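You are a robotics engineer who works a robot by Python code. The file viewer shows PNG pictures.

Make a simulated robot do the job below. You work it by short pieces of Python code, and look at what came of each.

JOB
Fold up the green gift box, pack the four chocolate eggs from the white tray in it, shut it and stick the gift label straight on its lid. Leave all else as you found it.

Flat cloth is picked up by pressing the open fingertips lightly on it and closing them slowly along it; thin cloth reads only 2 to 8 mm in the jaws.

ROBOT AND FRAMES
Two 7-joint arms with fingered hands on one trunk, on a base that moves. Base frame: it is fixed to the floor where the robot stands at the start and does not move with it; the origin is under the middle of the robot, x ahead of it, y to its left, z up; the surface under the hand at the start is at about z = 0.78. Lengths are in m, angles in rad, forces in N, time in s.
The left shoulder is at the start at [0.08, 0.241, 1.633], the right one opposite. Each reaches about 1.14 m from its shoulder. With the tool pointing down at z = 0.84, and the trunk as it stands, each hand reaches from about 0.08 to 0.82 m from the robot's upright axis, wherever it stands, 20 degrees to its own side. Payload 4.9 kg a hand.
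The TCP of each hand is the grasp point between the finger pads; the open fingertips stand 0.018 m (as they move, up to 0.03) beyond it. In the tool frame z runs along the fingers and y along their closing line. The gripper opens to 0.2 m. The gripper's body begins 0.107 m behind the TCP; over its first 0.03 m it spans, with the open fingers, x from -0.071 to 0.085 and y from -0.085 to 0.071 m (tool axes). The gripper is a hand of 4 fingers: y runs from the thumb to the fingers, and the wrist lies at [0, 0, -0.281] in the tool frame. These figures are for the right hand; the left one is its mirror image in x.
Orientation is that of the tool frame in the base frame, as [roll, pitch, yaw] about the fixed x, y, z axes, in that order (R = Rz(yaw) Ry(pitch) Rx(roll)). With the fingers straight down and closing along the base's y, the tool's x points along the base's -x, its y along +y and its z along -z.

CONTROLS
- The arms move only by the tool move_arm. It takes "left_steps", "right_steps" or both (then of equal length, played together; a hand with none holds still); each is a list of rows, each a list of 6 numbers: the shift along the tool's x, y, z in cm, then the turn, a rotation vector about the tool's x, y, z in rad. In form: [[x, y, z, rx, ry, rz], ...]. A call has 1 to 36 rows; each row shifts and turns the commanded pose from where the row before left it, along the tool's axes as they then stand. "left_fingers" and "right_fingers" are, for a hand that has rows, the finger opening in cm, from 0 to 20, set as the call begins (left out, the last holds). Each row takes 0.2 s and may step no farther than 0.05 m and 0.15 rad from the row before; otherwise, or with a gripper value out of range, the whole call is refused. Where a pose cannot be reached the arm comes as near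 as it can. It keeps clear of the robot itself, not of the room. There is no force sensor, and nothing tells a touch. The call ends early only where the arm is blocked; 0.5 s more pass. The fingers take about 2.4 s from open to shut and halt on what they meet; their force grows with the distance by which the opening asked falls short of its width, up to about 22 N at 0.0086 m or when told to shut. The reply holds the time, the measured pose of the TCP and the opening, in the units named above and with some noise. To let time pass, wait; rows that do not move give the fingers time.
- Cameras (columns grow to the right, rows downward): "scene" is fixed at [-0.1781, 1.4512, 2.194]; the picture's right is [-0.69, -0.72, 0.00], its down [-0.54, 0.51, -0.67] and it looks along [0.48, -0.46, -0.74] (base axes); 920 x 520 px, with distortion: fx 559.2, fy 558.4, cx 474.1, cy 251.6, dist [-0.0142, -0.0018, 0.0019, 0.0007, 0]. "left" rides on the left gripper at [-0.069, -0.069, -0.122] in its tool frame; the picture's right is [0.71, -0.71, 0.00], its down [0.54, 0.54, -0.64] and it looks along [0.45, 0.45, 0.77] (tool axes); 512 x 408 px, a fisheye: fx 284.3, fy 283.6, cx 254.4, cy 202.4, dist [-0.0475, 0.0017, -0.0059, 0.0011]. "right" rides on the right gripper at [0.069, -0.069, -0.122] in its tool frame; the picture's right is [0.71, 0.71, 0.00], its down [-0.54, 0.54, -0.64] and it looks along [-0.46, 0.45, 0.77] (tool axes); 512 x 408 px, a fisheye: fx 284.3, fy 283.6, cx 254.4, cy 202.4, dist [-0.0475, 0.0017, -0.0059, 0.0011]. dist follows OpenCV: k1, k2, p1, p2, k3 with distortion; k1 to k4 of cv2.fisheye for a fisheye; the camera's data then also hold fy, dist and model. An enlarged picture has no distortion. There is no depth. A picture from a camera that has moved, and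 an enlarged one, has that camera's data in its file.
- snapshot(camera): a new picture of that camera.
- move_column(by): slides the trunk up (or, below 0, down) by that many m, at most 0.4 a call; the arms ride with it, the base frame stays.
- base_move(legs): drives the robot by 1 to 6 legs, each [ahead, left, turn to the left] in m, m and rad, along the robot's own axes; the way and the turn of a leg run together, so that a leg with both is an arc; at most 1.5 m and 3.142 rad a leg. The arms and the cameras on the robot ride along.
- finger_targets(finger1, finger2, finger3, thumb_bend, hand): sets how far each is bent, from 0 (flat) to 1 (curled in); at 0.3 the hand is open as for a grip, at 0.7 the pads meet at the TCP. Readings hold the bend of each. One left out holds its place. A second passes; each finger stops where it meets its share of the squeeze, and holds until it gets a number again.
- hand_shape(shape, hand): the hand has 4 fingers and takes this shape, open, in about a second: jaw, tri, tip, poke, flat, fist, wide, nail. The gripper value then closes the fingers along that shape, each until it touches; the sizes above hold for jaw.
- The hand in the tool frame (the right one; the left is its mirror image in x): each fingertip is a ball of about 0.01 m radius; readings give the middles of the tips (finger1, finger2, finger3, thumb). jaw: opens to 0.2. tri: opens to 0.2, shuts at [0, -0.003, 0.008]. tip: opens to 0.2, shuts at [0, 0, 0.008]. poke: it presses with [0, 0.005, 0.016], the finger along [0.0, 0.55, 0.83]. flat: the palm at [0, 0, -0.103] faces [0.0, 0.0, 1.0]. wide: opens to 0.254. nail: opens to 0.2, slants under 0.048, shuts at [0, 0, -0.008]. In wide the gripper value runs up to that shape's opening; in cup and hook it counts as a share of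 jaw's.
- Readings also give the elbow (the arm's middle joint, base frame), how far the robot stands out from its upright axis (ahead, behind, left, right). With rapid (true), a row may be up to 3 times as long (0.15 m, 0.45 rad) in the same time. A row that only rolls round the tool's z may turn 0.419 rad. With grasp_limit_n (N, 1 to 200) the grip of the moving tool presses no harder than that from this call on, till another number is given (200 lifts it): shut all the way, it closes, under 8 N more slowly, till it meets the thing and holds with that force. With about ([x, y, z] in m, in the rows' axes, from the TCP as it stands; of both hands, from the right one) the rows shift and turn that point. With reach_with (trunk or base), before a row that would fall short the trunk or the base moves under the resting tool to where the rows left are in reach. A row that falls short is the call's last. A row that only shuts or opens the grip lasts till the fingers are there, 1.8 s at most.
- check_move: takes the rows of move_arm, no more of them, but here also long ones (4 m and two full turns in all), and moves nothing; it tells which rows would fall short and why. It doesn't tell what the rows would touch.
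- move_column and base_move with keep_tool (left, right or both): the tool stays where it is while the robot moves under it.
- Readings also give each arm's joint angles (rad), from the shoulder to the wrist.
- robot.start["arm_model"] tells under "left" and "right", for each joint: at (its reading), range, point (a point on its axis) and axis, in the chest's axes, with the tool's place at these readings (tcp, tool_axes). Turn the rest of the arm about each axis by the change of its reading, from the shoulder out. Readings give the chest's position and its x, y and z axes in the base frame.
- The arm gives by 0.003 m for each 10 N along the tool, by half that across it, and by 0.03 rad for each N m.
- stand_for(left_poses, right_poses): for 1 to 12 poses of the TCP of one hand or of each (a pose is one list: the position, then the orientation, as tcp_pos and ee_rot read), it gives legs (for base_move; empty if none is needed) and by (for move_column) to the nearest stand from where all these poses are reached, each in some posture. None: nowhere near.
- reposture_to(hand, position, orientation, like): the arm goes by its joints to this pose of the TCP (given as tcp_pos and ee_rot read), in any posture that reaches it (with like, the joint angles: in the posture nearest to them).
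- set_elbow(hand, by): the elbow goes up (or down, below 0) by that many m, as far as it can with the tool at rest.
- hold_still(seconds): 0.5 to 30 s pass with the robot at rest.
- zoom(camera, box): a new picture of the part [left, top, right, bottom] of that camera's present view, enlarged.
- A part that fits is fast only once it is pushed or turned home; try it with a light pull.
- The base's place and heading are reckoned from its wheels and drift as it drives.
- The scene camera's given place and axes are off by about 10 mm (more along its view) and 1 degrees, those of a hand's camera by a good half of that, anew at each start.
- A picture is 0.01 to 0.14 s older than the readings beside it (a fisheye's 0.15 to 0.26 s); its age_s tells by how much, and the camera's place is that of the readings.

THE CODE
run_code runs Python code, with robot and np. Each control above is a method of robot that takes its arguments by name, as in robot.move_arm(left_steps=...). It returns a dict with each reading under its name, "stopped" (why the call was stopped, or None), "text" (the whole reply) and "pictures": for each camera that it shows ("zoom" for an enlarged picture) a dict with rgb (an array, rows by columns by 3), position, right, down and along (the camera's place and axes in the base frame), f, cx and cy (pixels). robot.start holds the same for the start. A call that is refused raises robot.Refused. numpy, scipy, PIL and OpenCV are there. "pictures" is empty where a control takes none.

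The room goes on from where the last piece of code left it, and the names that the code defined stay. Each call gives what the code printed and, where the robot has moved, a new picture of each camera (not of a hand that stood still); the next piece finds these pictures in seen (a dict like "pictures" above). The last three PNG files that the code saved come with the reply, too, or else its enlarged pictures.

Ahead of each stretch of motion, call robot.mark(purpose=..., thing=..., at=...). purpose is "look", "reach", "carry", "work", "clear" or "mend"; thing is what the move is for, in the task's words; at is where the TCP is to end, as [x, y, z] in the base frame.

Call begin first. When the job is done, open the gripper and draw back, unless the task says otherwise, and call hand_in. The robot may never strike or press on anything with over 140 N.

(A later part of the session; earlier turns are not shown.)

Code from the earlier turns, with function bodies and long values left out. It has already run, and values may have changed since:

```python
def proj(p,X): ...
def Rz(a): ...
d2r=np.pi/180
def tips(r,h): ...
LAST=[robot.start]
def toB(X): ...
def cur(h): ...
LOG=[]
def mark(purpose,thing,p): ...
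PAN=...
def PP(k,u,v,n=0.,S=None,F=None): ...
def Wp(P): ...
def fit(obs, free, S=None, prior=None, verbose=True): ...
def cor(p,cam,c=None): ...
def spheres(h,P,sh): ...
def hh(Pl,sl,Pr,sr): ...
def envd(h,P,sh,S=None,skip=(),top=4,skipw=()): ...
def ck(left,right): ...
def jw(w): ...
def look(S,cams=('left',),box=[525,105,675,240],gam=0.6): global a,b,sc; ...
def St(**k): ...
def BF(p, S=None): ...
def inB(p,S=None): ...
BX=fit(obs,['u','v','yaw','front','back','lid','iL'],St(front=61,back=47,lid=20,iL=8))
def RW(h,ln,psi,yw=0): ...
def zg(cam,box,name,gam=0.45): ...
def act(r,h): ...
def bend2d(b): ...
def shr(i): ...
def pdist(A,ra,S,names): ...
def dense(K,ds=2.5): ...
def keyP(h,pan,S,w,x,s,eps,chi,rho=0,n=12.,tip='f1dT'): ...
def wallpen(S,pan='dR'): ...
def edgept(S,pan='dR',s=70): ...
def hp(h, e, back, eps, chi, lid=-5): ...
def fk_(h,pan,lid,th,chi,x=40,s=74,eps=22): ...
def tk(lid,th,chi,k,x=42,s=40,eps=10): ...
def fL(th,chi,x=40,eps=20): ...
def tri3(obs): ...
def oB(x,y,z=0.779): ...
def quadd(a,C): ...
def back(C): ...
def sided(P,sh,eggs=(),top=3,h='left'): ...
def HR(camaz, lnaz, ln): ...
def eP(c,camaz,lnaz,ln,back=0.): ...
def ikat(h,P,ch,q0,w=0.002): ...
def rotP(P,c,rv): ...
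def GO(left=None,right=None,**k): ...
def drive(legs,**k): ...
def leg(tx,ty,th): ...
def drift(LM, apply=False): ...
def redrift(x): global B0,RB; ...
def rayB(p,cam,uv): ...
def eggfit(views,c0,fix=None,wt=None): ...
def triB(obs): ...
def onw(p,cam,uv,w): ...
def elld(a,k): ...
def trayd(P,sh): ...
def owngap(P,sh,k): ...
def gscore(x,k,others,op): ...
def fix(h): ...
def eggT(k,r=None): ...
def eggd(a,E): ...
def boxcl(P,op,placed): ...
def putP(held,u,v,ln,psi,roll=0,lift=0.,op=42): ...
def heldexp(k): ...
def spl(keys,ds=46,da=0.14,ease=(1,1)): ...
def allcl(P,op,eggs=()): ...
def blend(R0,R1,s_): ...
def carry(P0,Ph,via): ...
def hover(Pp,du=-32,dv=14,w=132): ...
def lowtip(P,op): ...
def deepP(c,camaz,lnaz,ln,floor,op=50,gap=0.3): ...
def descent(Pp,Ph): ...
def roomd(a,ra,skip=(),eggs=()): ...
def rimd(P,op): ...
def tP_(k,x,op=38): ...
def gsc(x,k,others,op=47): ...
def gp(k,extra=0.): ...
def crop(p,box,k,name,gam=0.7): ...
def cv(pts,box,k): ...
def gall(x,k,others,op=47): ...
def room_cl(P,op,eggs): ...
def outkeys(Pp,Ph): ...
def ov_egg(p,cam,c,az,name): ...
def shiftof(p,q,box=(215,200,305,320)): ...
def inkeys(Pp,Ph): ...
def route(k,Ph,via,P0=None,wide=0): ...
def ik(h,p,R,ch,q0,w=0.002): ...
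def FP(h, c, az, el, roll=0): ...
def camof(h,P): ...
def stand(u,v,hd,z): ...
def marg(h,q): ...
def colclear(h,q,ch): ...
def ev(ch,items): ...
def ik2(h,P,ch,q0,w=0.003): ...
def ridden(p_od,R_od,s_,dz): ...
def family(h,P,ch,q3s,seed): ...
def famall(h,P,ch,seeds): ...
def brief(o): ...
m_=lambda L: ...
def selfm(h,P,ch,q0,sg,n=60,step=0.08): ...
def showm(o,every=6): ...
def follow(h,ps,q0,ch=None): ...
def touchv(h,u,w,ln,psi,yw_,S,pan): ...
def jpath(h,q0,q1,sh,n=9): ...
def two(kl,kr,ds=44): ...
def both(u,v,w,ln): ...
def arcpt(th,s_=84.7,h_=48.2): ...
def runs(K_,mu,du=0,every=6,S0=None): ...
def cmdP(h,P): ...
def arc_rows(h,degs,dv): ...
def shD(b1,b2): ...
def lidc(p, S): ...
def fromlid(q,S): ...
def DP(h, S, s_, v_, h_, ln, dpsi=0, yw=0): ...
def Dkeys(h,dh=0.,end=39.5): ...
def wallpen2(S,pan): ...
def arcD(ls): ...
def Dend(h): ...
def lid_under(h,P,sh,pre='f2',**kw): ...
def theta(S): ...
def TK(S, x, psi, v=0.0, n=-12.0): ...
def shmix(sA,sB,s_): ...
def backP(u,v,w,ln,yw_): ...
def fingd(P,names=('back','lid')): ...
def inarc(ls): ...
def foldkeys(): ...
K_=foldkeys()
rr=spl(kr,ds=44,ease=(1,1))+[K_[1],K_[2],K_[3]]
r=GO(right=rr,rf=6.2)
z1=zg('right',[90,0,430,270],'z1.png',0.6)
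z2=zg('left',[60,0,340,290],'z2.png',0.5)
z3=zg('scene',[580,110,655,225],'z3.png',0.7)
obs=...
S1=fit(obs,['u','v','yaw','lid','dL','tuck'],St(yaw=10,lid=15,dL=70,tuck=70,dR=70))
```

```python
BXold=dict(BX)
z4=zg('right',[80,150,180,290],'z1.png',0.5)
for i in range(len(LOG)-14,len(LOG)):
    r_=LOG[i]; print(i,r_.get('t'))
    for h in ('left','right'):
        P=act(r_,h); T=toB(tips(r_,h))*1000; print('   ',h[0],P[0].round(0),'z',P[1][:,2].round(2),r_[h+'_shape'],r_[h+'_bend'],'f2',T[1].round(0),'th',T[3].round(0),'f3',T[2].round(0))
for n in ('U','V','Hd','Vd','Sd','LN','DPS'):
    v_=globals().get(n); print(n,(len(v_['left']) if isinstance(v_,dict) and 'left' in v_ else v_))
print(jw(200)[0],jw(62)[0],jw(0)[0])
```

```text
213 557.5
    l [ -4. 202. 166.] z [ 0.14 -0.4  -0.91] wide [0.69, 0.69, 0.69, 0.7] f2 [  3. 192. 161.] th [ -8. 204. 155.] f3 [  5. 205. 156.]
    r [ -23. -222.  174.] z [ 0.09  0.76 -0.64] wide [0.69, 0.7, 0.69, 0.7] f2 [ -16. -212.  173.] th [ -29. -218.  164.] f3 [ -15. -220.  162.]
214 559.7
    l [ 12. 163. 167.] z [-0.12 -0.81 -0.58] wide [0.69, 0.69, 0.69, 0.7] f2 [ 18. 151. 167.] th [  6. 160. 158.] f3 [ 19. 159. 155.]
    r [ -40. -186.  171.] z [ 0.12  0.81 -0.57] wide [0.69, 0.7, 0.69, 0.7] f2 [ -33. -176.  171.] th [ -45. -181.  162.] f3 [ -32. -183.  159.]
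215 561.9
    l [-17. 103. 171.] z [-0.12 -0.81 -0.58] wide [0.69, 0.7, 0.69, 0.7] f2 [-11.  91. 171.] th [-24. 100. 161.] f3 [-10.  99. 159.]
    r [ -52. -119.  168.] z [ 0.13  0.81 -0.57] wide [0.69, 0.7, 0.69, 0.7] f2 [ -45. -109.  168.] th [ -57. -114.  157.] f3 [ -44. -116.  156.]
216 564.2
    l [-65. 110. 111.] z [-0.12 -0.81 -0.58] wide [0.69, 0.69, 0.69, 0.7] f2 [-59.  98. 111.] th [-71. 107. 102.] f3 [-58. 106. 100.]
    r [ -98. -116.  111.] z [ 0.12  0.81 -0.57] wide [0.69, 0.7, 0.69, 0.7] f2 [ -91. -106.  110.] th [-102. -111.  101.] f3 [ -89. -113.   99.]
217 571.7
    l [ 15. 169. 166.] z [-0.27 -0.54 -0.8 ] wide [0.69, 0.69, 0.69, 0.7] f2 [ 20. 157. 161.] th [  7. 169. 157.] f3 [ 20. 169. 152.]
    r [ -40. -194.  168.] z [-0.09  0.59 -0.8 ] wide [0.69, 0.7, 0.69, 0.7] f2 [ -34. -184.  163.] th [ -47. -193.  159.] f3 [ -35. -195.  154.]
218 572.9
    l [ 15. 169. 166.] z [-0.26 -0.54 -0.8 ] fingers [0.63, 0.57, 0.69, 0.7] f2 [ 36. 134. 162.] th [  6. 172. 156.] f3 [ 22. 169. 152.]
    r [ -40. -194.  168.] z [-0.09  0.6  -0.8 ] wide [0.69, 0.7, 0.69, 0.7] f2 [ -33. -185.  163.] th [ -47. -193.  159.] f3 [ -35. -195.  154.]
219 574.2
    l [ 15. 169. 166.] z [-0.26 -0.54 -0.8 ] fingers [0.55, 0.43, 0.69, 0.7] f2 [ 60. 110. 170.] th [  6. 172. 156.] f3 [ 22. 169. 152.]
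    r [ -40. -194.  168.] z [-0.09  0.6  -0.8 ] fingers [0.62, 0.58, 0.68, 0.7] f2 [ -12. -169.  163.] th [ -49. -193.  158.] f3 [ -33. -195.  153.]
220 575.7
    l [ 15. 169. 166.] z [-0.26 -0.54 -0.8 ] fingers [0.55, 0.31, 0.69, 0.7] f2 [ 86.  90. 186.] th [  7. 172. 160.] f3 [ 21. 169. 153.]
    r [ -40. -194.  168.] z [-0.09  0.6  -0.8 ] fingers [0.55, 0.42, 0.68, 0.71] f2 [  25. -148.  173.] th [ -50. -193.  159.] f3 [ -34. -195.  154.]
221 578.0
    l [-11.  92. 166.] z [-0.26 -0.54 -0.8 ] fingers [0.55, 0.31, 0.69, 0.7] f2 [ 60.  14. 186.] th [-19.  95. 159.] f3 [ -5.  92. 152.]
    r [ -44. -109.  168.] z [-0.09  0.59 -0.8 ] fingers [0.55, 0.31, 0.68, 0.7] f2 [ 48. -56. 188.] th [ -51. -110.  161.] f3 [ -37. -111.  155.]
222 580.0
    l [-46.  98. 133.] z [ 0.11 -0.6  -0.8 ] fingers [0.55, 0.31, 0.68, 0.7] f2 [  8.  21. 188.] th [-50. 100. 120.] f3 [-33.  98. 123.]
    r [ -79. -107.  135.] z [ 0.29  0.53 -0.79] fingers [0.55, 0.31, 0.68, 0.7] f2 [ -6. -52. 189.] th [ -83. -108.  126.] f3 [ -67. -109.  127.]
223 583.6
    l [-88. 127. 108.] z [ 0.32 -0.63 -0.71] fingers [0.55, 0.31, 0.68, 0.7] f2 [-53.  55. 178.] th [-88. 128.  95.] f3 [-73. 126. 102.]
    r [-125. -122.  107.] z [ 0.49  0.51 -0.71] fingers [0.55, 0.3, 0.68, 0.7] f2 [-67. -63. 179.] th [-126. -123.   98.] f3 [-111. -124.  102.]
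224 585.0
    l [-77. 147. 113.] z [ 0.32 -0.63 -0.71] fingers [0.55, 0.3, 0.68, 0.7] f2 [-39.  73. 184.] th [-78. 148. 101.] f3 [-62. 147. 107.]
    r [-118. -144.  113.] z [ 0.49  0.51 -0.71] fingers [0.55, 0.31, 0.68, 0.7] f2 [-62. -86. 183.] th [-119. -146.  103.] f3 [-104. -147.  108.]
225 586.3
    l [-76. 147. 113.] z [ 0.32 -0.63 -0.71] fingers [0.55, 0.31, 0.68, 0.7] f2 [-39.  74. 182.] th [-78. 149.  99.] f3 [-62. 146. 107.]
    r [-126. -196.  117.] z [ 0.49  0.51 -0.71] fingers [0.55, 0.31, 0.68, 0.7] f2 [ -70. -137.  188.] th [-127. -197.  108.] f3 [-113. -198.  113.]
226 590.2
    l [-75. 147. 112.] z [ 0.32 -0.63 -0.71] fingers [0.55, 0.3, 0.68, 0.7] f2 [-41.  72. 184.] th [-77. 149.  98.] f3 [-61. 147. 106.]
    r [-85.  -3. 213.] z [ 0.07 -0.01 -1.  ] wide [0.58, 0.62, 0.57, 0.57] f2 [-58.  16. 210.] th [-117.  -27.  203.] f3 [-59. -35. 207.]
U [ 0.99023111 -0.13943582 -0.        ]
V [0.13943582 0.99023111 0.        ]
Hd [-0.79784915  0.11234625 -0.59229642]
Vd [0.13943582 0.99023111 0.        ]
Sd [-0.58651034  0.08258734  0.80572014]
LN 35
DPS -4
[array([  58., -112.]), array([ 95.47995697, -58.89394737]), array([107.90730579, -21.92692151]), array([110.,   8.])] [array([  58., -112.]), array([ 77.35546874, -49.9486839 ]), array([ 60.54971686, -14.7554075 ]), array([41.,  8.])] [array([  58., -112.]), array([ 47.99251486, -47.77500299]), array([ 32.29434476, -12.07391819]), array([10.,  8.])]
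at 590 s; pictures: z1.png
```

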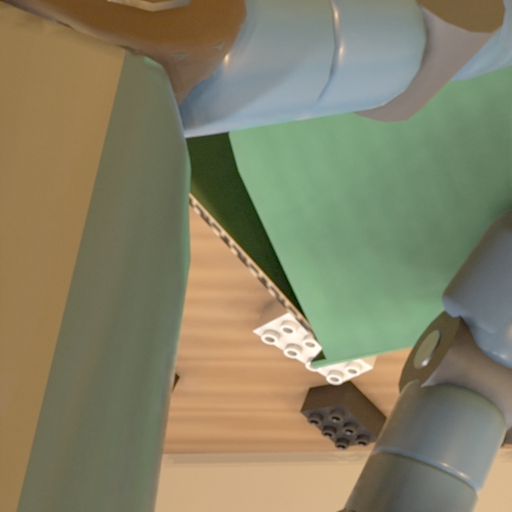

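```python
BX.update({k:float(S1[k]) for k in ('u','v','yaw','lid','dL','tuck')})
for d_ in (50,55,60,65,70,80,90):
    S=St(dR=d_); uv=proj(cor(z4,'right'),Wp(np.array([PP('dR',269-26*t,-97.5-69*t,0,S=S) for t in np.linspace(0,1,5)]))); print(d_,uv.round(0).tolist())
for nm,uv in (('blue',(307,247)),('red',(263,265)),('orange',(231,280))): print(nm,inB(onw(z1,'right',uv,20)).round(0))
def rigel(h,th,s_,v_,ln,dps,b2=.31,yw=0,psi=None):
    # hand pose from its f2 tip lying on the lid's top at (s,|v|)
    S=St(lid=th+90-BX['back']); sg=1 if h=='left' else -1; R=RW(h,ln,(th+dps) if psi is None else psi,yw*sg); t=bend2d(b2)[-1]
    return (fromlid((s_,sg*v_,-12),S)-R@np.array([0,t[0],t[1]]),R),S
for b2 in (.31,.38):
  for ln in (25,35,45):
    for dps in (-4,6,16):
        out=[]
        for th in (8,22):
            P,S=rigel('left',th,115,50,ln,dps,b2); a_,ra,na=spheres('left',P,shD(.55,b2)); T={n[:2]:lidc(a_[i],S) for i,n in enumerate(na) if n.endswith('T')}
            dv=108.5-min(T['th'][1],T['f3'][1]); P=(P[0]+Rz(BX['yaw']*d2r)@[0,dv,0],P[1]); a_,ra,na=spheres('left',P,shD(.55,b2)); T={n[:2]:lidc(a_[i],S).round(0).tolist() for i,n in enumerate(na) if n.endswith('T')}
            S.update(dL=90,dR=90,tuck=53); m=np.array([not n.startswith('f2d') for n in na]); D=pdist(a_,ra,S,['lid','tuck','sL'])
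            out.append(round(D[2].min(),1))
        print(b2,ln,dps,T,'lid/tuck other',D[:2][:,m].min(1).round(1),'f2d',D[:2][:,~m].min(1).round(1),'wall',out)
```

```text
50 [[319.0, 350.0], [272.0, 301.0], [226.0, 253.0], [181.0, 207.0], [139.0, 163.0]]
55 [[319.0, 350.0], [274.0, 297.0], [230.0, 245.0], [187.0, 195.0], [146.0, 146.0]]
60 [[319.0, 350.0], [276.0, 293.0], [235.0, 237.0], [194.0, 183.0], [155.0, 130.0]]
65 [[319.0, 350.0], [280.0, 289.0], [241.0, 230.0], [203.0, 172.0], [165.0, 116.0]]
70 [[319.0, 350.0], [283.0, 286.0], [248.0, 224.0], [213.0, 163.0], [178.0, 102.0]]
80 [[319.0, 350.0], [291.0, 281.0], [264.0, 213.0], [236.0, 146.0], [209.0, 79.0]]
90 [[319.0, 350.0], [301.0, 278.0], [283.0, 206.0], [264.0, 134.0], [246.0, 62.0]]
blue [ 8. 79. 20.]
red [11. 29. 20.]
orange [ 16. -11.  20.]
0.31 25 -4 {'f1': [105.0, 72.0, 99.0], 'f2': [115.0, 33.0, -12.0], 'f3': [85.0, 108.0, 59.0], 'th': [86.0, 108.0, 73.0]} lid/tuck other [3.2 3.2] f2d [-1.1 -0.7] wall [np.float64(62.1), np.float64(39.4)]
0.31 25 6 {'f1': [86.0, 72.0, 95.0], 'f2': [115.0, 33.0, -12.0], 'f3': [73.0, 108.0, 53.0], 'th': [71.0, 108.0, 67.0]} lid/tuck other [-0.3 -0.3] f2d [-3.8 -3.8] wall [np.float64(48.8), np.float64(28.5)]
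0.31 25 16 {'f1': [68.0, 72.0, 88.0], 'f2': [115.0, 33.0, -12.0], 'f3': [62.0, 108.0, 45.0], 'th': [58.0, 108.0, 58.0]} lid/tuck other [-3.6 -3.9] f2d [-6.9 -6.9] wall [np.float64(37.1), np.float64(19.0)]
0.31 35 -4 {'f1': [98.0, 75.0, 99.0], 'f2': [115.0, 40.0, -12.0], 'f3': [72.0, 109.0, 60.0], 'th': [73.0, 109.0, 74.0]} lid/tuck other [1.5 1.5] f2d [-1.2 -0.9] wall [np.float64(49.6), np.float64(27.5)]
0.31 35 6 {'f1': [79.0, 75.0, 94.0], 'f2': [115.0, 40.0, -12.0], 'f3': [60.0, 108.0, 52.0], 'th': [59.0, 109.0, 66.0]} lid/tuck other [-2. -2.] f2d [-3.7 -3.7] wall [np.float64(36.6), np.float64(16.9)]
0.31 35 16 {'f1': [61.0, 75.0, 87.0], 'f2': [115.0, 40.0, -12.0], 'f3': [50.0, 109.0, 41.0], 'th': [46.0, 109.0, 55.0]} lid/tuck other [-5.5 -5.5] f2d [-6.4 -6.3] wall [np.float64(25.2), np.float64(8.8)]
0.31 45 -4 {'f1': [93.0, 80.0, 99.0], 'f2': [115.0, 50.0, -12.0], 'f3': [61.0, 109.0, 61.0], 'th': [62.0, 109.0, 75.0]} lid/tuck other [-0.1 -0.1] f2d [-1.3 -0.7] wall [np.float64(38.5), np.float64(16.2)]
0.31 45 6 {'f1': [74.0, 80.0, 94.0], 'f2': [115.0, 50.0, -12.0], 'f3': [49.0, 108.0, 50.0], 'th': [48.0, 108.0, 64.0]} lid/tuck other [-3.6 -3.6] f2d [-3.4 -3. ] wall [np.float64(25.1), np.float64(6.7)]
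0.31 45 16 {'f1': [56.0, 80.0, 85.0], 'f2': [115.0, 50.0, -12.0], 'f3': [40.0, 109.0, 38.0], 'th': [36.0, 109.0, 52.0]} lid/tuck other [-7.1 -7.1] f2d [-5.8 -5.1] wall [np.float64(14.3), np.float64(0.4)]
0.38 25 -4 {'f1': [109.0, 72.0, 86.0], 'f2': [115.0, 44.0, -12.0], 'f3': [89.0, 108.0, 47.0], 'th': [90.0, 108.0, 61.0]} lid/tuck other [8.3 8.3] f2d [0.  2.3] wall [np.float64(68.2), np.float64(48.2)]
0.38 25 6 {'f1': [92.0, 72.0, 83.0], 'f2': [115.0, 44.0, -12.0], 'f3': [79.0, 108.0, 41.0], 'th': [78.0, 109.0, 55.0]} lid/tuck other [4.7 4.7] f2d [-1.  -0.3] wall [np.float64(56.8), np.float64(38.9)]
0.38 25 16 {'f1': [76.0, 72.0, 78.0], 'f2': [115.0, 44.0, -12.0], 'f3': [71.0, 109.0, 34.0], 'th': [67.0, 108.0, 48.0]} lid/tuck other [1.2 1.2] f2d [-3.5 -3.5] wall [np.float64(46.9), np.float64(30.5)]
0.38 35 -4 {'f1': [105.0, 75.0, 86.0], 'f2': [115.0, 51.0, -12.0], 'f3': [78.0, 108.0, 47.0], 'th': [79.0, 108.0, 61.0]} lid/tuck other [7.2 7.2] f2d [0.  2.6] wall [np.float64(57.6), np.float64(38.0)]
0.38 35 6 {'f1': [88.0, 75.0, 83.0], 'f2': [115.0, 51.0, -12.0], 'f3': [69.0, 108.0, 40.0], 'th': [67.0, 108.0, 54.0]} lid/tuck other [3.6 3.6] f2d [-1.  -0.3] wall [np.float64(46.5), np.float64(28.6)]
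0.38 35 16 {'f1': [72.0, 75.0, 77.0], 'f2': [115.0, 51.0, -12.0], 'f3': [60.0, 109.0, 31.0], 'th': [57.0, 108.0, 45.0]} lid/tuck other [0.1 0.1] f2d [-3.4 -3.4] wall [np.float64(36.5), np.float64(21.3)]
0.38 45 -4 {'f1': [101.0, 80.0, 86.0], 'f2': [115.0, 59.0, -12.0], 'f3': [69.0, 108.0, 48.0], 'th': [70.0, 108.0, 62.0]} lid/tuck other [5.9 5.9] f2d [0.  2.6] wall [np.float64(47.9), np.float64(27.9)]
0.38 45 6 {'f1': [84.0, 80.0, 82.0], 'f2': [115.0, 59.0, -12.0], 'f3': [59.0, 108.0, 39.0], 'th': [58.0, 108.0, 53.0]} lid/tuck other [2.4 2.4] f2d [-0.9 -0.2] wall [np.float64(36.3), np.float64(19.3)]
0.38 45 16 {'f1': [68.0, 80.0, 76.0], 'f2': [115.0, 59.0, -12.0], 'f3': [51.0, 108.0, 29.0], 'th': [47.0, 108.0, 42.0]} lid/tuck other [-1.1 -1.1] f2d [-3. -3.] wall [np.float64(26.8), np.float64(13.2)]
at 590 s; pictures: none, as the robot has not moved
```

```python
BX.update(dR=52.); B2=.38; SH2=shD(.55,B2); LN=35
def f2pose(h,th,s_,v_,psi,ln=35,gap=0.):
    S=St(lid=th+90-BX['back']); sg=1 if h=='left' else -1; R=RW(h,ln,psi); t=bend2d(B2)[-1]
    return (fromlid((s_,sg*v_,-12-gap),S)-R@np.array([0,t[0],t[1]]),R)
def flapkeys(th0):
    # rows (theta, s, v of f2, psi, lean, gap, flap angle)
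    a_=[(th0,115,116,th0+2,35,18,55),(th0,115,90,th0+2,35,16,55),(th0,115,72,th0+2,35,12,68),(th0,115,59,th0+2,35,8,82),(th0,115,50,th0+2,35,5,92)]
    b_=[(t,115-(t-th0)*0.12,50,t+2,35,0,92) for t in np.linspace(th0+3,26,5)]
    c_=[(33,111,56,28,34,0,88),(41,109,66,26,32,0,88),(49,107,74,23,29,0,88),(57,105,76,20,26,0,88),(65,103,76,17,24,0,88),(73,101,76,14,22,0,88),(80,99.5,76,12,21,0,88)]
    return a_,b_,c_
A_,B_,C_=flapkeys(5)
for k in A_+B_+C_:
    S=St(lid=k[0]+90-BX['back'],dL=k[6],dR=k[6],tuck=54); P=f2pose('left',*k[:6]); Q=f2pose('right',*k[:6]); a_,ra,na=spheres('left',P,SH2); T={n[:2]:lidc(a_[i],S).round(0).tolist() for i,n in enumerate(na) if n in('f3dT','thdT')}
    print(np.round(k).tolist(),T,envd('left',P,SH2,S=S,top=4),envd('right',Q,SH2,S=S,top=1,skipw=tuple(PAN)),hh(P,SH2,Q,SH2)[0])
for h in ('left','right'):
    ps=[f2pose(h,*k[:6]) for k in A_+B_+C_]
    for q,e,el in follow(h,[ps[0]]*3+ps,LAST[0][h+'_joint angles'])[2::3]: print(h,q.round(2),round(e,1),el.round(0))
print([j['range'] for j in robot.start['arm_model']['right']['joints']] if 'joints' in robot.start['arm_model']['right'] else robot.start['arm_model']['right'].keys())
```

```text
[5, 115, 116, 7, 35, 18, 55] {'f3': [72.0, 174.0, 25.0], 'th': [72.0, 174.0, 39.0]} [(-0.2, 'f1dT', 'dL'), (23.5, 'f2dT', 'lid'), (29.8, 'f2d', 'tuck'), (81.6, 'f1dT', 'sL')] [(137.1, 'thm', 'BRICK')] 211.0
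[5, 115, 90, 7, 35, 16, 55] {'f3': [72.0, 148.0, 27.0], 'th': [72.0, 148.0, 41.0]} [(5.6, 'thdT', 'dL'), (15.7, 'f2d', 'lid'), (17.7, 'f2d', 'tuck'), (66.7, 'thdT', 'sL')] [(137.0, 'thdT', 'table')] 159.0
[5, 115, 72, 7, 35, 12, 68] {'f3': [72.0, 130.0, 31.0], 'th': [72.0, 130.0, 45.0]} [(1.1, 'thdT', 'dL'), (11.7, 'f2d', 'lid'), (13.5, 'f2d', 'tuck'), (58.7, 'thdT', 'sL')] [(136.7, 'thdT', 'table')] 123.0
[5, 115, 59, 7, 35, 8, 82] {'f3': [72.0, 117.0, 35.0], 'th': [72.0, 117.0, 49.0]} [(0.4, 'thdT', 'dL'), (7.7, 'f2d', 'lid'), (9.5, 'f2d', 'tuck'), (55.4, 'thdT', 'sL')] [(136.3, 'thdT', 'table')] 97.0
[5, 115, 50, 7, 35, 5, 92] {'f3': [72.0, 108.0, 38.0], 'th': [72.0, 108.0, 52.0]} [(-0.3, 'f3dT', 'dL'), (4.7, 'f2d', 'lid'), (6.5, 'f2d', 'tuck'), (54.6, 'thdT', 'sL')] [(136.1, 'thdT', 'table')] 79.0
[8.0, 115.0, 50.0, 10.0, 35.0, 0.0, 92.0] {'f3': [72.0, 108.0, 43.0], 'th': [72.0, 108.0, 57.0]} [(-0.3, 'f2d', 'lid'), (-0.1, 'f3dT', 'dL'), (1.5, 'f2d', 'tuck'), (50.4, 'thdT', 'sL')] [(131.9, 'thdT', 'table')] 79.0
[12.0, 114.0, 50.0, 14.0, 35.0, 0.0, 92.0] {'f3': [72.0, 108.0, 43.0], 'th': [71.0, 108.0, 57.0]} [(-0.3, 'f2d', 'lid'), (-0.1, 'f3dT', 'dL'), (1.5, 'f2d', 'tuck'), (44.4, 'thdT', 'sL')] [(125.5, 'thd', 'table')] 79.0
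[17.0, 114.0, 50.0, 19.0, 35.0, 0.0, 92.0] {'f3': [71.0, 108.0, 43.0], 'th': [71.0, 108.0, 57.0]} [(-0.3, 'f2d', 'lid'), (-0.1, 'f3dT', 'dL'), (1.5, 'f2d', 'tuck'), (37.9, 'thd', 'sL')] [(118.8, 'thd', 'table')] 79.0
[22.0, 113.0, 50.0, 24.0, 35.0, 0.0, 92.0] {'f3': [71.0, 108.0, 43.0], 'th': [70.0, 108.0, 57.0]} [(-0.3, 'f2d', 'lid'), (-0.1, 'f3dT', 'dL'), (1.6, 'f2d', 'tuck'), (31.0, 'thd', 'sL')] [(111.7, 'thd', 'table')] 79.0
[26.0, 112.0, 50.0, 28.0, 35.0, 0.0, 92.0] {'f3': [70.0, 108.0, 43.0], 'th': [69.0, 108.0, 57.0]} [(-0.3, 'f2d', 'lid'), (-0.1, 'f3dT', 'dL'), (1.7, 'f2d', 'tuck'), (23.9, 'thd', 'sL')] [(103.9, 'thm', 'table')] 79.0
[33, 111, 56, 28, 34, 0, 88] {'f3': [77.0, 115.0, 48.0], 'th': [78.0, 115.0, 62.0]} [(-0.0, 'f2dT', 'lid'), (3.0, 'thdT', 'dL'), (4.2, 'f2d', 'tuck'), (19.6, 'thdT', 'sL')] [(97.2, 'thp', 'BRICK')] 91.0
[41, 109, 66, 26, 32, 0, 88] {'f3': [87.0, 126.0, 52.0], 'th': [91.0, 126.0, 66.0]} [(0.0, 'f2dT', 'lid'), (7.9, 'f2d', 'tuck'), (14.1, 'thdT', 'dL'), (19.0, 'thdT', 'sL')] [(87.7, 'thp', 'BRICK')] 111.0
[49, 107, 74, 23, 29, 0, 88] {'f3': [101.0, 136.0, 54.0], 'th': [107.0, 136.0, 67.0]} [(0.0, 'f2dT', 'lid'), (12.0, 'f2d', 'tuck'), (13.5, 'f2d', 'dL'), (22.3, 'thdT', 'oL')] [(77.9, 'thm', 'BRICK')] 127.0
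[57, 105, 76, 20, 26, 0, 88] {'f3': [114.0, 140.0, 52.0], 'th': [123.0, 140.0, 63.0]} [(-0.0, 'f2dT', 'lid'), (10.5, 'f1d', 'tuck'), (12.9, 'f2dT', 'dL'), (22.4, 'thdT', 'oL')] [(69.6, 'thm', 'BRICK')] 131.0
[65, 103, 76, 17, 24, 0, 88] {'f3': [126.0, 141.0, 47.0], 'th': [136.0, 141.0, 57.0]} [(-0.0, 'f2dT', 'lid'), (5.2, 'f1d', 'tuck'), (12.9, 'f2dT', 'dL'), (22.1, 'f3dT', 'oL')] [(62.1, 'thm', 'BRICK')] 131.0
[73, 101, 76, 14, 22, 0, 88] {'f3': [136.0, 142.0, 40.0], 'th': [148.0, 142.0, 47.0]} [(-0.0, 'f2dT', 'lid'), (6.3, 'f1dT', 'tuck'), (12.9, 'f2dT', 'dL'), (21.8, 'f3dT', 'oL')] [(55.2, 'thm', 'BRICK')] 131.0
[80.0, 100.0, 76.0, 12.0, 21.0, 0.0, 88.0] {'f3': [142.0, 142.0, 33.0], 'th': [156.0, 142.0, 38.0]} [(0.0, 'f2dT', 'lid'), (12.9, 'f2dT', 'dL'), (15.0, 'f1dT', 'tuck'), (23.0, 'f3dT', 'oL')] [(48.0, 'thm', 'BRICK')] 131.0
left [ 0.3  -0.26 -0.15  2.04  0.51 -1.48 -0.49] 0.0 [-542.  355.  341.]
left [ 0.26 -0.24 -0.22  2.01  0.46 -1.43 -0.4 ] 0.0 [-532.  355.  339.]
left [ 0.23 -0.27 -0.26  2.02  0.4  -1.34 -0.37] 0.0 [-549.  356.  342.]
left [ 0.19 -0.41 -0.28  2.04  0.29 -1.03 -0.49] 0.0 [-610.  363.  358.]
left [ 0.19 -0.51 -0.3   2.05  0.19 -0.94 -0.5 ] 0.0 [-650.  365.  373.]
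left [ 0.24 -0.5  -0.38  2.07  0.05 -1.14 -0.34] 0.0 [-649.  352.  373.]
right [ 0.67  0.57 -0.93  1.21  1.07 -1.64 -1.08] 0.0 [-408. -290.  421.]
right [ 0.68  0.5  -0.96  1.32  1.03 -1.65 -1.01] 0.0 [-426. -271.  403.]
right [ 0.75  0.4  -0.98  1.43  0.97 -1.64 -1.03] 0.0 [-457. -251.  383.]
right [ 0.93  0.22 -0.97  1.52  0.9  -1.56 -1.3 ] 0.0 [-513. -202.  354.]
right [ 1.04  0.11 -0.94  1.58  0.79 -1.59 -1.44] 0.0 [-539. -163.  343.]
right [ 1.07  0.05 -0.95  1.65  0.55 -1.66 -1.37] 0.0 [-547. -137.  339.]
dict_keys(['at', 'range', 'point', 'axis', 'slides', 'tcp', 'tool_axes'])
at 590 s; pictures: none, as the robot has not moved
```

```python
SH2=shD(.5,B2)
for k in A_[:2]+C_:
    S=St(lid=k[0]+90-BX['back'],dL=k[6],dR=k[6],tuck=54); P=f2pose('left',*k[:6]); print(np.round(k).tolist(),envd('left',P,SH2,S=S,top=3))
PLc=cur('left'); pl=inB(PLc[0]); PRE_L=f2pose('left',5,115,124,7,35,14); print(pl,inB(PRE_L[0]))
kl=[PLc,(BF(pl+[8,22,4]),blend(PLc[1],PRE_L[1],0.12)),(BF(pl+[12,42,28]),blend(PLc[1],PRE_L[1],0.55)),(PRE_L[0]+Rz(BX['yaw']*d2r)@[0,6,0],PRE_L[1])]
rl=spl(kl,ds=30)
PRc=cur('right'); pr=inB(PRc[0]); print(pr)
rr=[(BF(pr+d_),PRc[1]) for d_ in ([0,0,2],[0,0,6],[0,0,13],[-1,0,24],[-3,-2,38],[-6,-6,54],[-9,-14,66])]
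shL=shD(.55,.3)
for P in dense([PLc]+rl,ds=6)[::2]: print(inB(P[0]).round(0),envd('left',P,shL,S=BX,top=2),envd('left',P,shL,S=St(lid=8,dL=58,tuck=55),top=1))
print(len(rl),envd('right',rr[-1],jw(62),S=St(lid=5,tuck=50),top=2),envd('right',rr[-1],SH2,S=St(lid=5,tuck=50),top=2),ck(rl,rr))
```

```text
[5, 115, 116, 7, 35, 18, 55] [(7.9, 'f1dT', 'dL'), (23.5, 'f2dT', 'lid'), (29.8, 'f2d', 'tuck')]
[5, 115, 90, 7, 35, 16, 55] [(5.6, 'thdT', 'dL'), (15.7, 'f2d', 'lid'), (17.7, 'f2d', 'tuck')]
[33, 111, 56, 28, 34, 0, 88] [(-0.0, 'f2dT', 'lid'), (3.0, 'thdT', 'dL'), (4.2, 'f2d', 'tuck')]
[41, 109, 66, 26, 32, 0, 88] [(0.0, 'f2dT', 'lid'), (7.9, 'f2d', 'tuck'), (14.1, 'thdT', 'dL')]
[49, 107, 74, 23, 29, 0, 88] [(0.0, 'f2dT', 'lid'), (12.0, 'f2d', 'tuck'), (13.5, 'f2d', 'dL')]
[57, 105, 76, 20, 26, 0, 88] [(-0.0, 'f2dT', 'lid'), (10.8, 'f1d', 'tuck'), (12.9, 'f2dT', 'dL')]
[65, 103, 76, 17, 24, 0, 88] [(-0.0, 'f2dT', 'lid'), (5.4, 'f1dT', 'tuck'), (12.9, 'f2dT', 'dL')]
[73, 101, 76, 14, 22, 0, 88] [(-0.0, 'f2dT', 'lid'), (8.6, 'f1dT', 'tuck'), (12.9, 'f2dT', 'dL')]
[80.0, 100.0, 76.0, 12.0, 21.0, 0.0, 88.0] [(0.0, 'f2dT', 'lid'), (12.9, 'f2dT', 'dL'), (19.7, 'f1dT', 'tuck')]
[ 22.34293306 157.47830669 115.24727798] [ 26.9175876  180.71912837 158.74152634]
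[-17.58853521  11.95260798 206.17761986]
[ 25. 163. 116.] [(3.1, 'f2d', 'lid'), (4.3, 'f2d', 'dL')] [(-3.7, 'f2d', 'dL')]
[ 28. 174. 118.] [(9.7, 'f1dT', 'dL'), (11.2, 'f2d', 'lid')] [(-12.0, 'f2d', 'dL')]
[ 31. 184. 122.] [(13.7, 'f1dT', 'dL'), (21.0, 'f2dT', 'lid')] [(-4.8, 'f2dT', 'dL')]
[ 33. 191. 130.] [(16.8, 'f1dT', 'dL'), (32.6, 'f2dT', 'lid')] [(6.8, 'f2dT', 'dL')]
[ 34. 198. 137.] [(21.3, 'f1dT', 'dL'), (44.6, 'f2dT', 'lid')] [(18.8, 'f2dT', 'dL')]
[ 33. 198. 145.] [(19.1, 'f1dT', 'dL'), (53.4, 'f2dT', 'lid')] [(26.3, 'f2dT', 'dL')]
[ 31. 195. 152.] [(14.7, 'f1dT', 'dL'), (59.6, 'f2dT', 'lid')] [(21.6, 'f1dT', 'dL')]
[ 28. 189. 157.] [(10.4, 'f1dT', 'dL'), (56.2, 'f1m', 'tuck')] [(15.2, 'f1dT', 'dL')]
6 [(-1.3, 'f2dT', 'tuck'), (66.2, 'f2dT', 'lid')] [(20.4, 'f3d', 'tuck'), (46.5, 'f2dT', 'lid')] every row is in reach
at 590 s; pictures: scene
```

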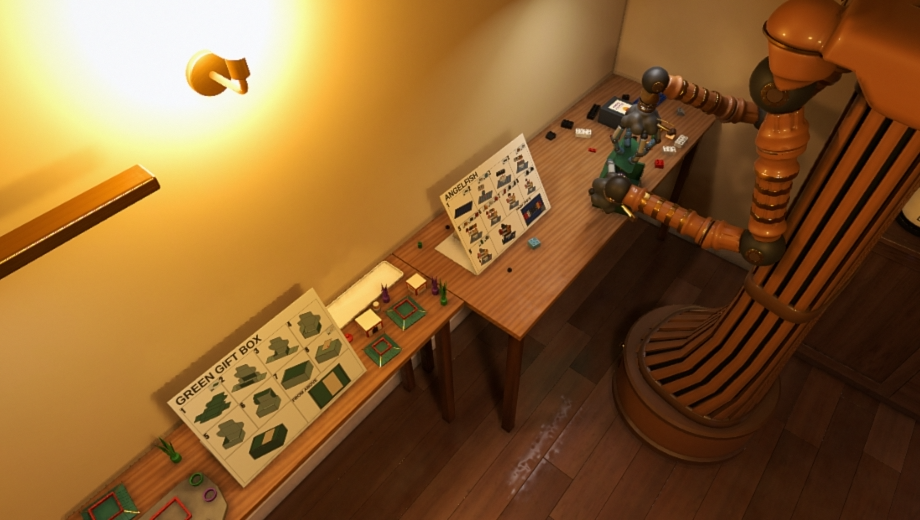

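```python
rr=[(BF(pr+d_),PRc[1]) for d_ in ([0,0,1],[0,0,4],[0,0,8],[0,0,14],[-1,0,25],[-3,-2,42],[-6,-6,62],[-9,-16,78])]
mark('mend','green gift box (side flaps came out; let go to push them in again)',rr[-1][0])
r=GO(left=rl,right=rr)
look(St(lid=8,dL=58,dR=58,tuck=55),cams=('left','right'),box=[545,85,675,225])
```

```text
t 593.0 stopped None base [0.0841, 0.0052, -0.029] chest z 1.5642
  left tcpB [-78.5 174.8 156.9] err [ 0.7  0.2 -1.8] [3. 4. 5.] w 0.0335 fingers [0.55, 0.31, 0.68, 0.7]
    tipsB [[-105.0, 135.6, 164.4], [5.4, 123.6, 200.6], [-67.9, 178.5, 145.7], [-85.7, 175.1, 144.6]] q [0.304, -0.293, -0.11, 2.063, 0.524, -1.494, -0.524]
  right tcpB [-90.8 -22.6 284. ] err [ 2.1  0.5 -0.2] [-4. -4.  0.] w 0.0631 wide [0.57, 0.57, 0.58, 0.57]
    tipsB [[-115.1, 10.2, 273.8], [-58.2, 1.6, 276.8], [-65.4, -56.4, 277.1], [-123.0, -46.8, 274.3]] q [0.62, 0.56, -1.368, 2.004, 0.576, -2.011, 0.094]
at 593 s; pictures: scene, right, left, o1.png, o3.png, o2.png
```

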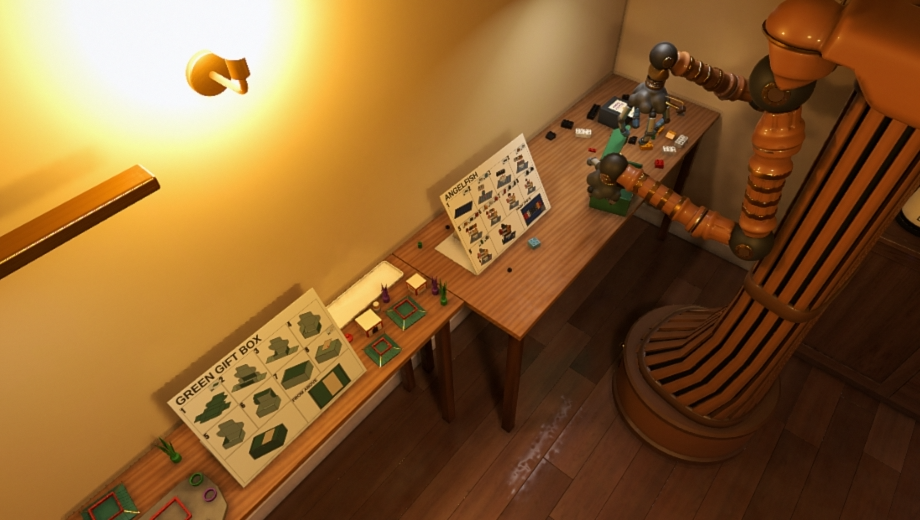

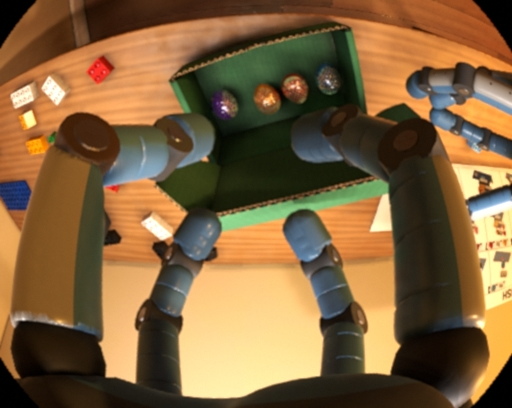

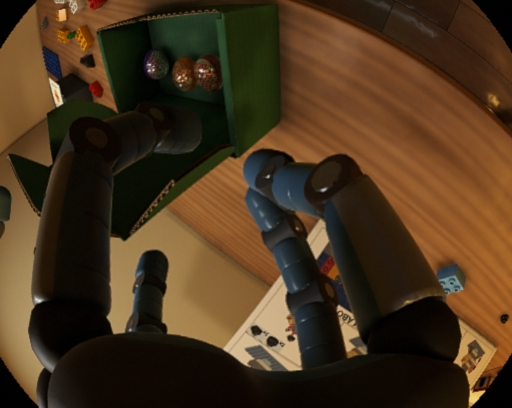

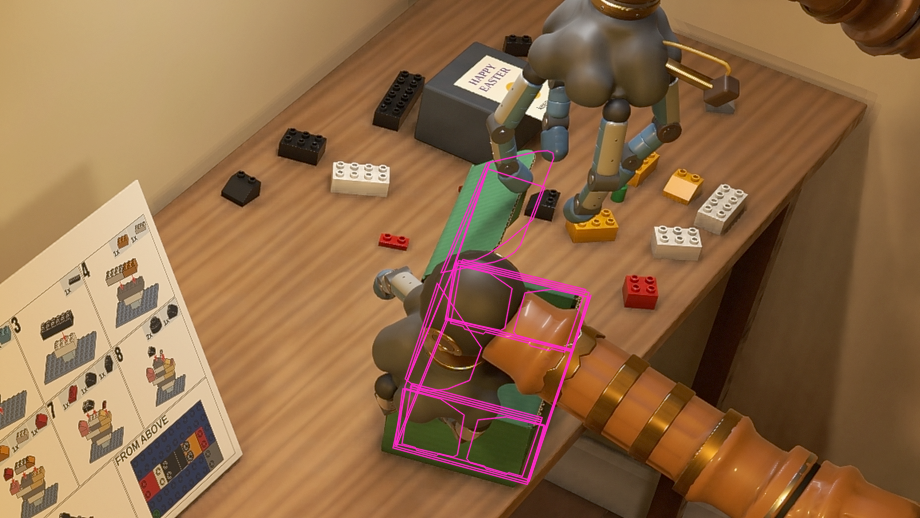

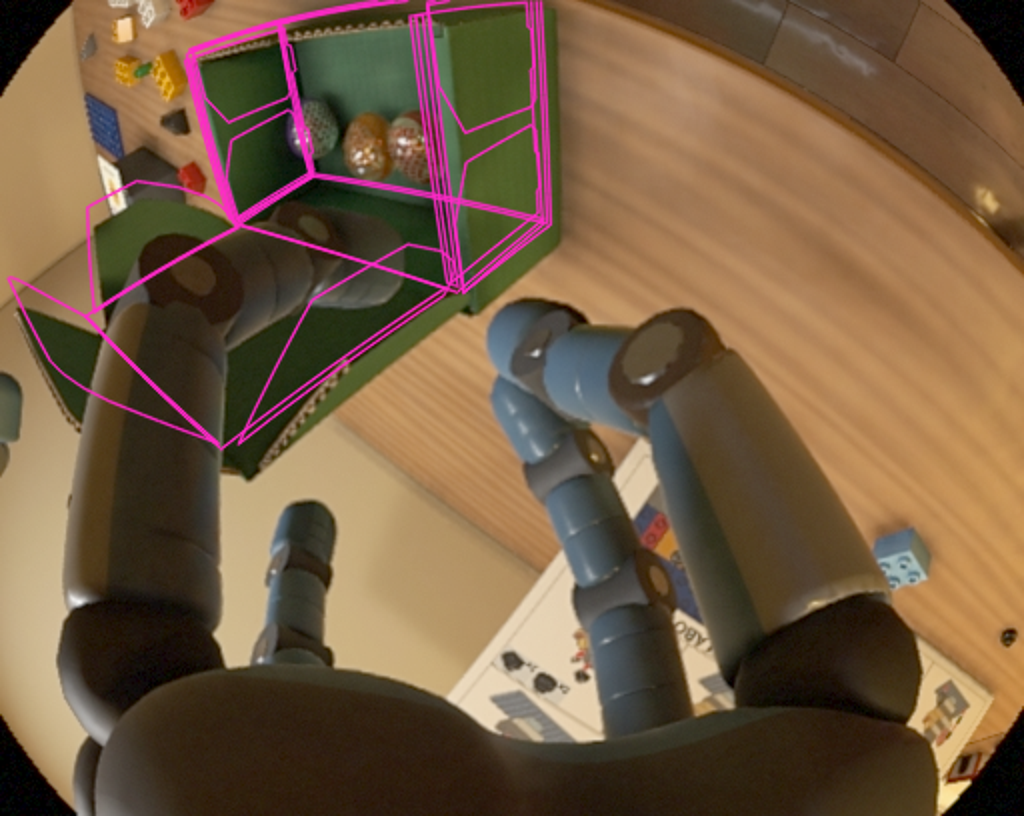

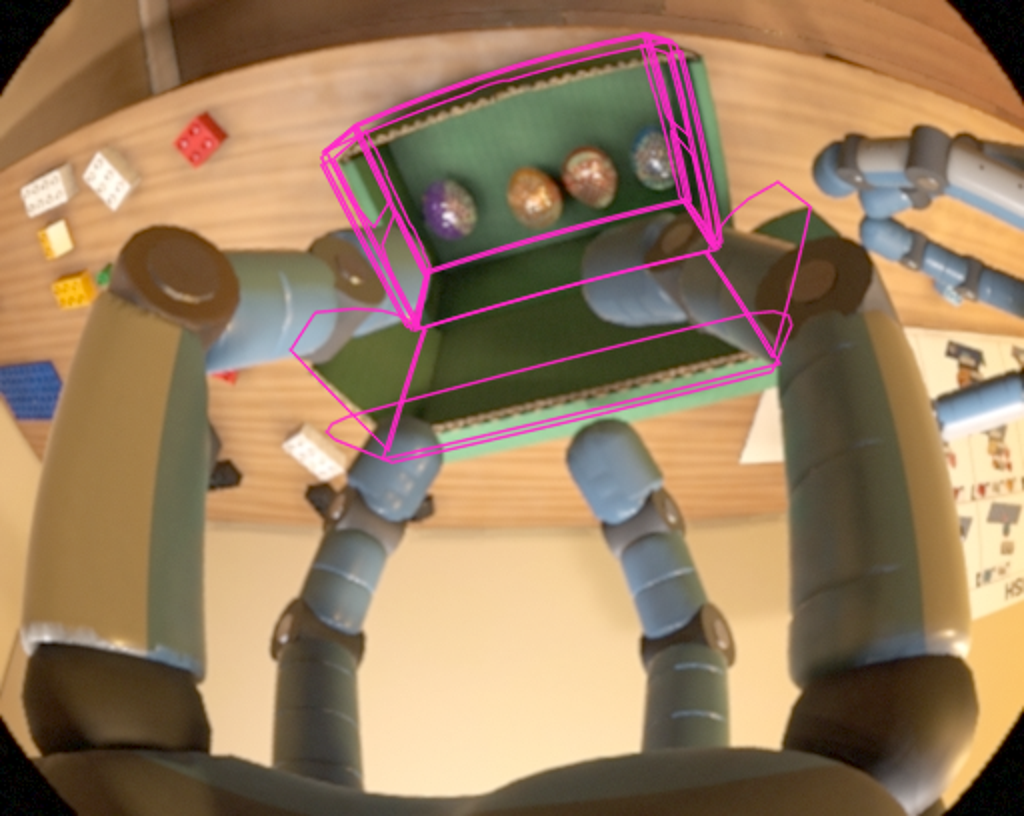

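```python
z1=zg('right',[140,0,420,280],'z1.png',0.6); z2=zg('left',[0,0,290,290],'z2.png',0.45); z3=zg('scene',[585,110,650,220],'z3.png',0.7)
```

```text
at 593 s; pictures: z1.png, z2.png, z3.png
```

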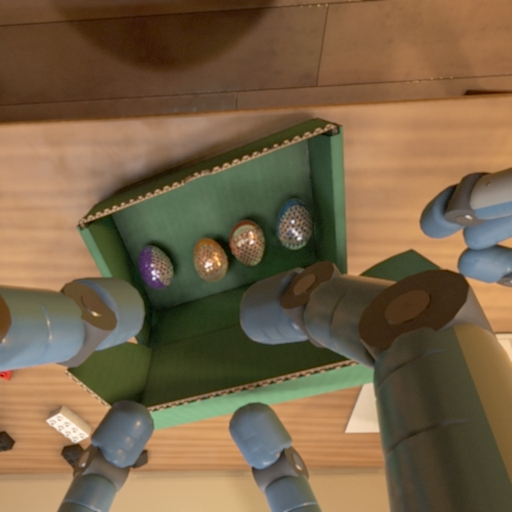

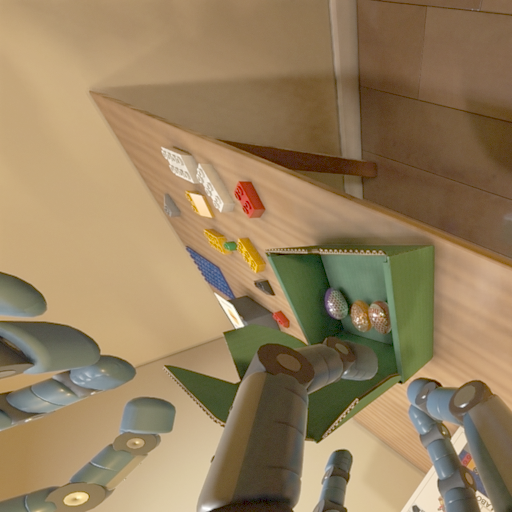

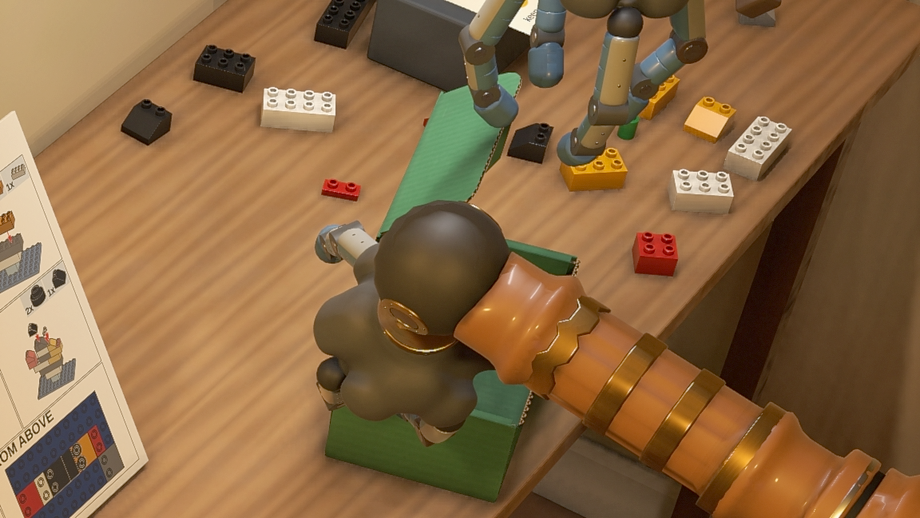

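```python
obs=[('right',z1,(339,127),'front',(-143.5,105,0)),('right',z1,(80,222),'front',(-143.5,-105,0)),('right',z1,(413,250),'dL',(202,166.5,0)),('right',z1,(66,371),'dR',(243,-166.5,0)),
('left',z2,(433,246),'base',(-67.5,109,0)),('left',z2,(433,357),'base',(67.5,109,0)),('left',z2,(385,252),'front',(-143.5,105,0)),('left',z2,(268,252),'front',(-143.5,-105,0)),('left',z2,(358,400),'dL',(243,166.5,0)),('left',z2,(318,441),'lid',(276,97.5,0)),('left',z2,(224,333),'dR',(243,-166.5,0)),('left',z2,(165,366),'tuck',(347,-78,0)),
('scene',z3,(578,260),'front',(-143.5,-105,0)),('scene',z3,(325,455),'base',(67.5,109,0)),('scene',z3,(497,501),'base',(-67.5,109,0)),('scene',z3,(443,93),'tuck',(276,-93,-1.5))]
S1=fit(obs,['u','v','yaw','lid','dL','dR','tuck'],St(lid=3,tuck=55))
BX.update({k:float(S1[k]) for k in ('u','v','yaw','lid','dL','dR','tuck')})
look(BX,cams=('left','right'),box=[545,85,675,225])
for nm,uv in (('blue',(294,224)),('red',(247,243)),('orange',(210,259)),('purple',(155,267))): print(nm,inB(onw(z1,'right',uv,20)).round(0))
```

```text
{'u': -60.8, 'v': -2.6, 'yaw': 11.3, 'lid': 6.3, 'dL': 51.0, 'dR': 53.7, 'tuck': 52.9} res [3.8 2.1 1.  0.9 2.7 0.7 1.7 1.1 1.3 3.3 2.1 2.5 1.5 0.6 1.8 2.2]
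blue [10. 78. 20.]
red [13. 29. 20.]
orange [ 17. -13.  20.]
purple [  6. -73.  20.]
at 593 s; pictures: o1.png, o3.png, o2.png
```

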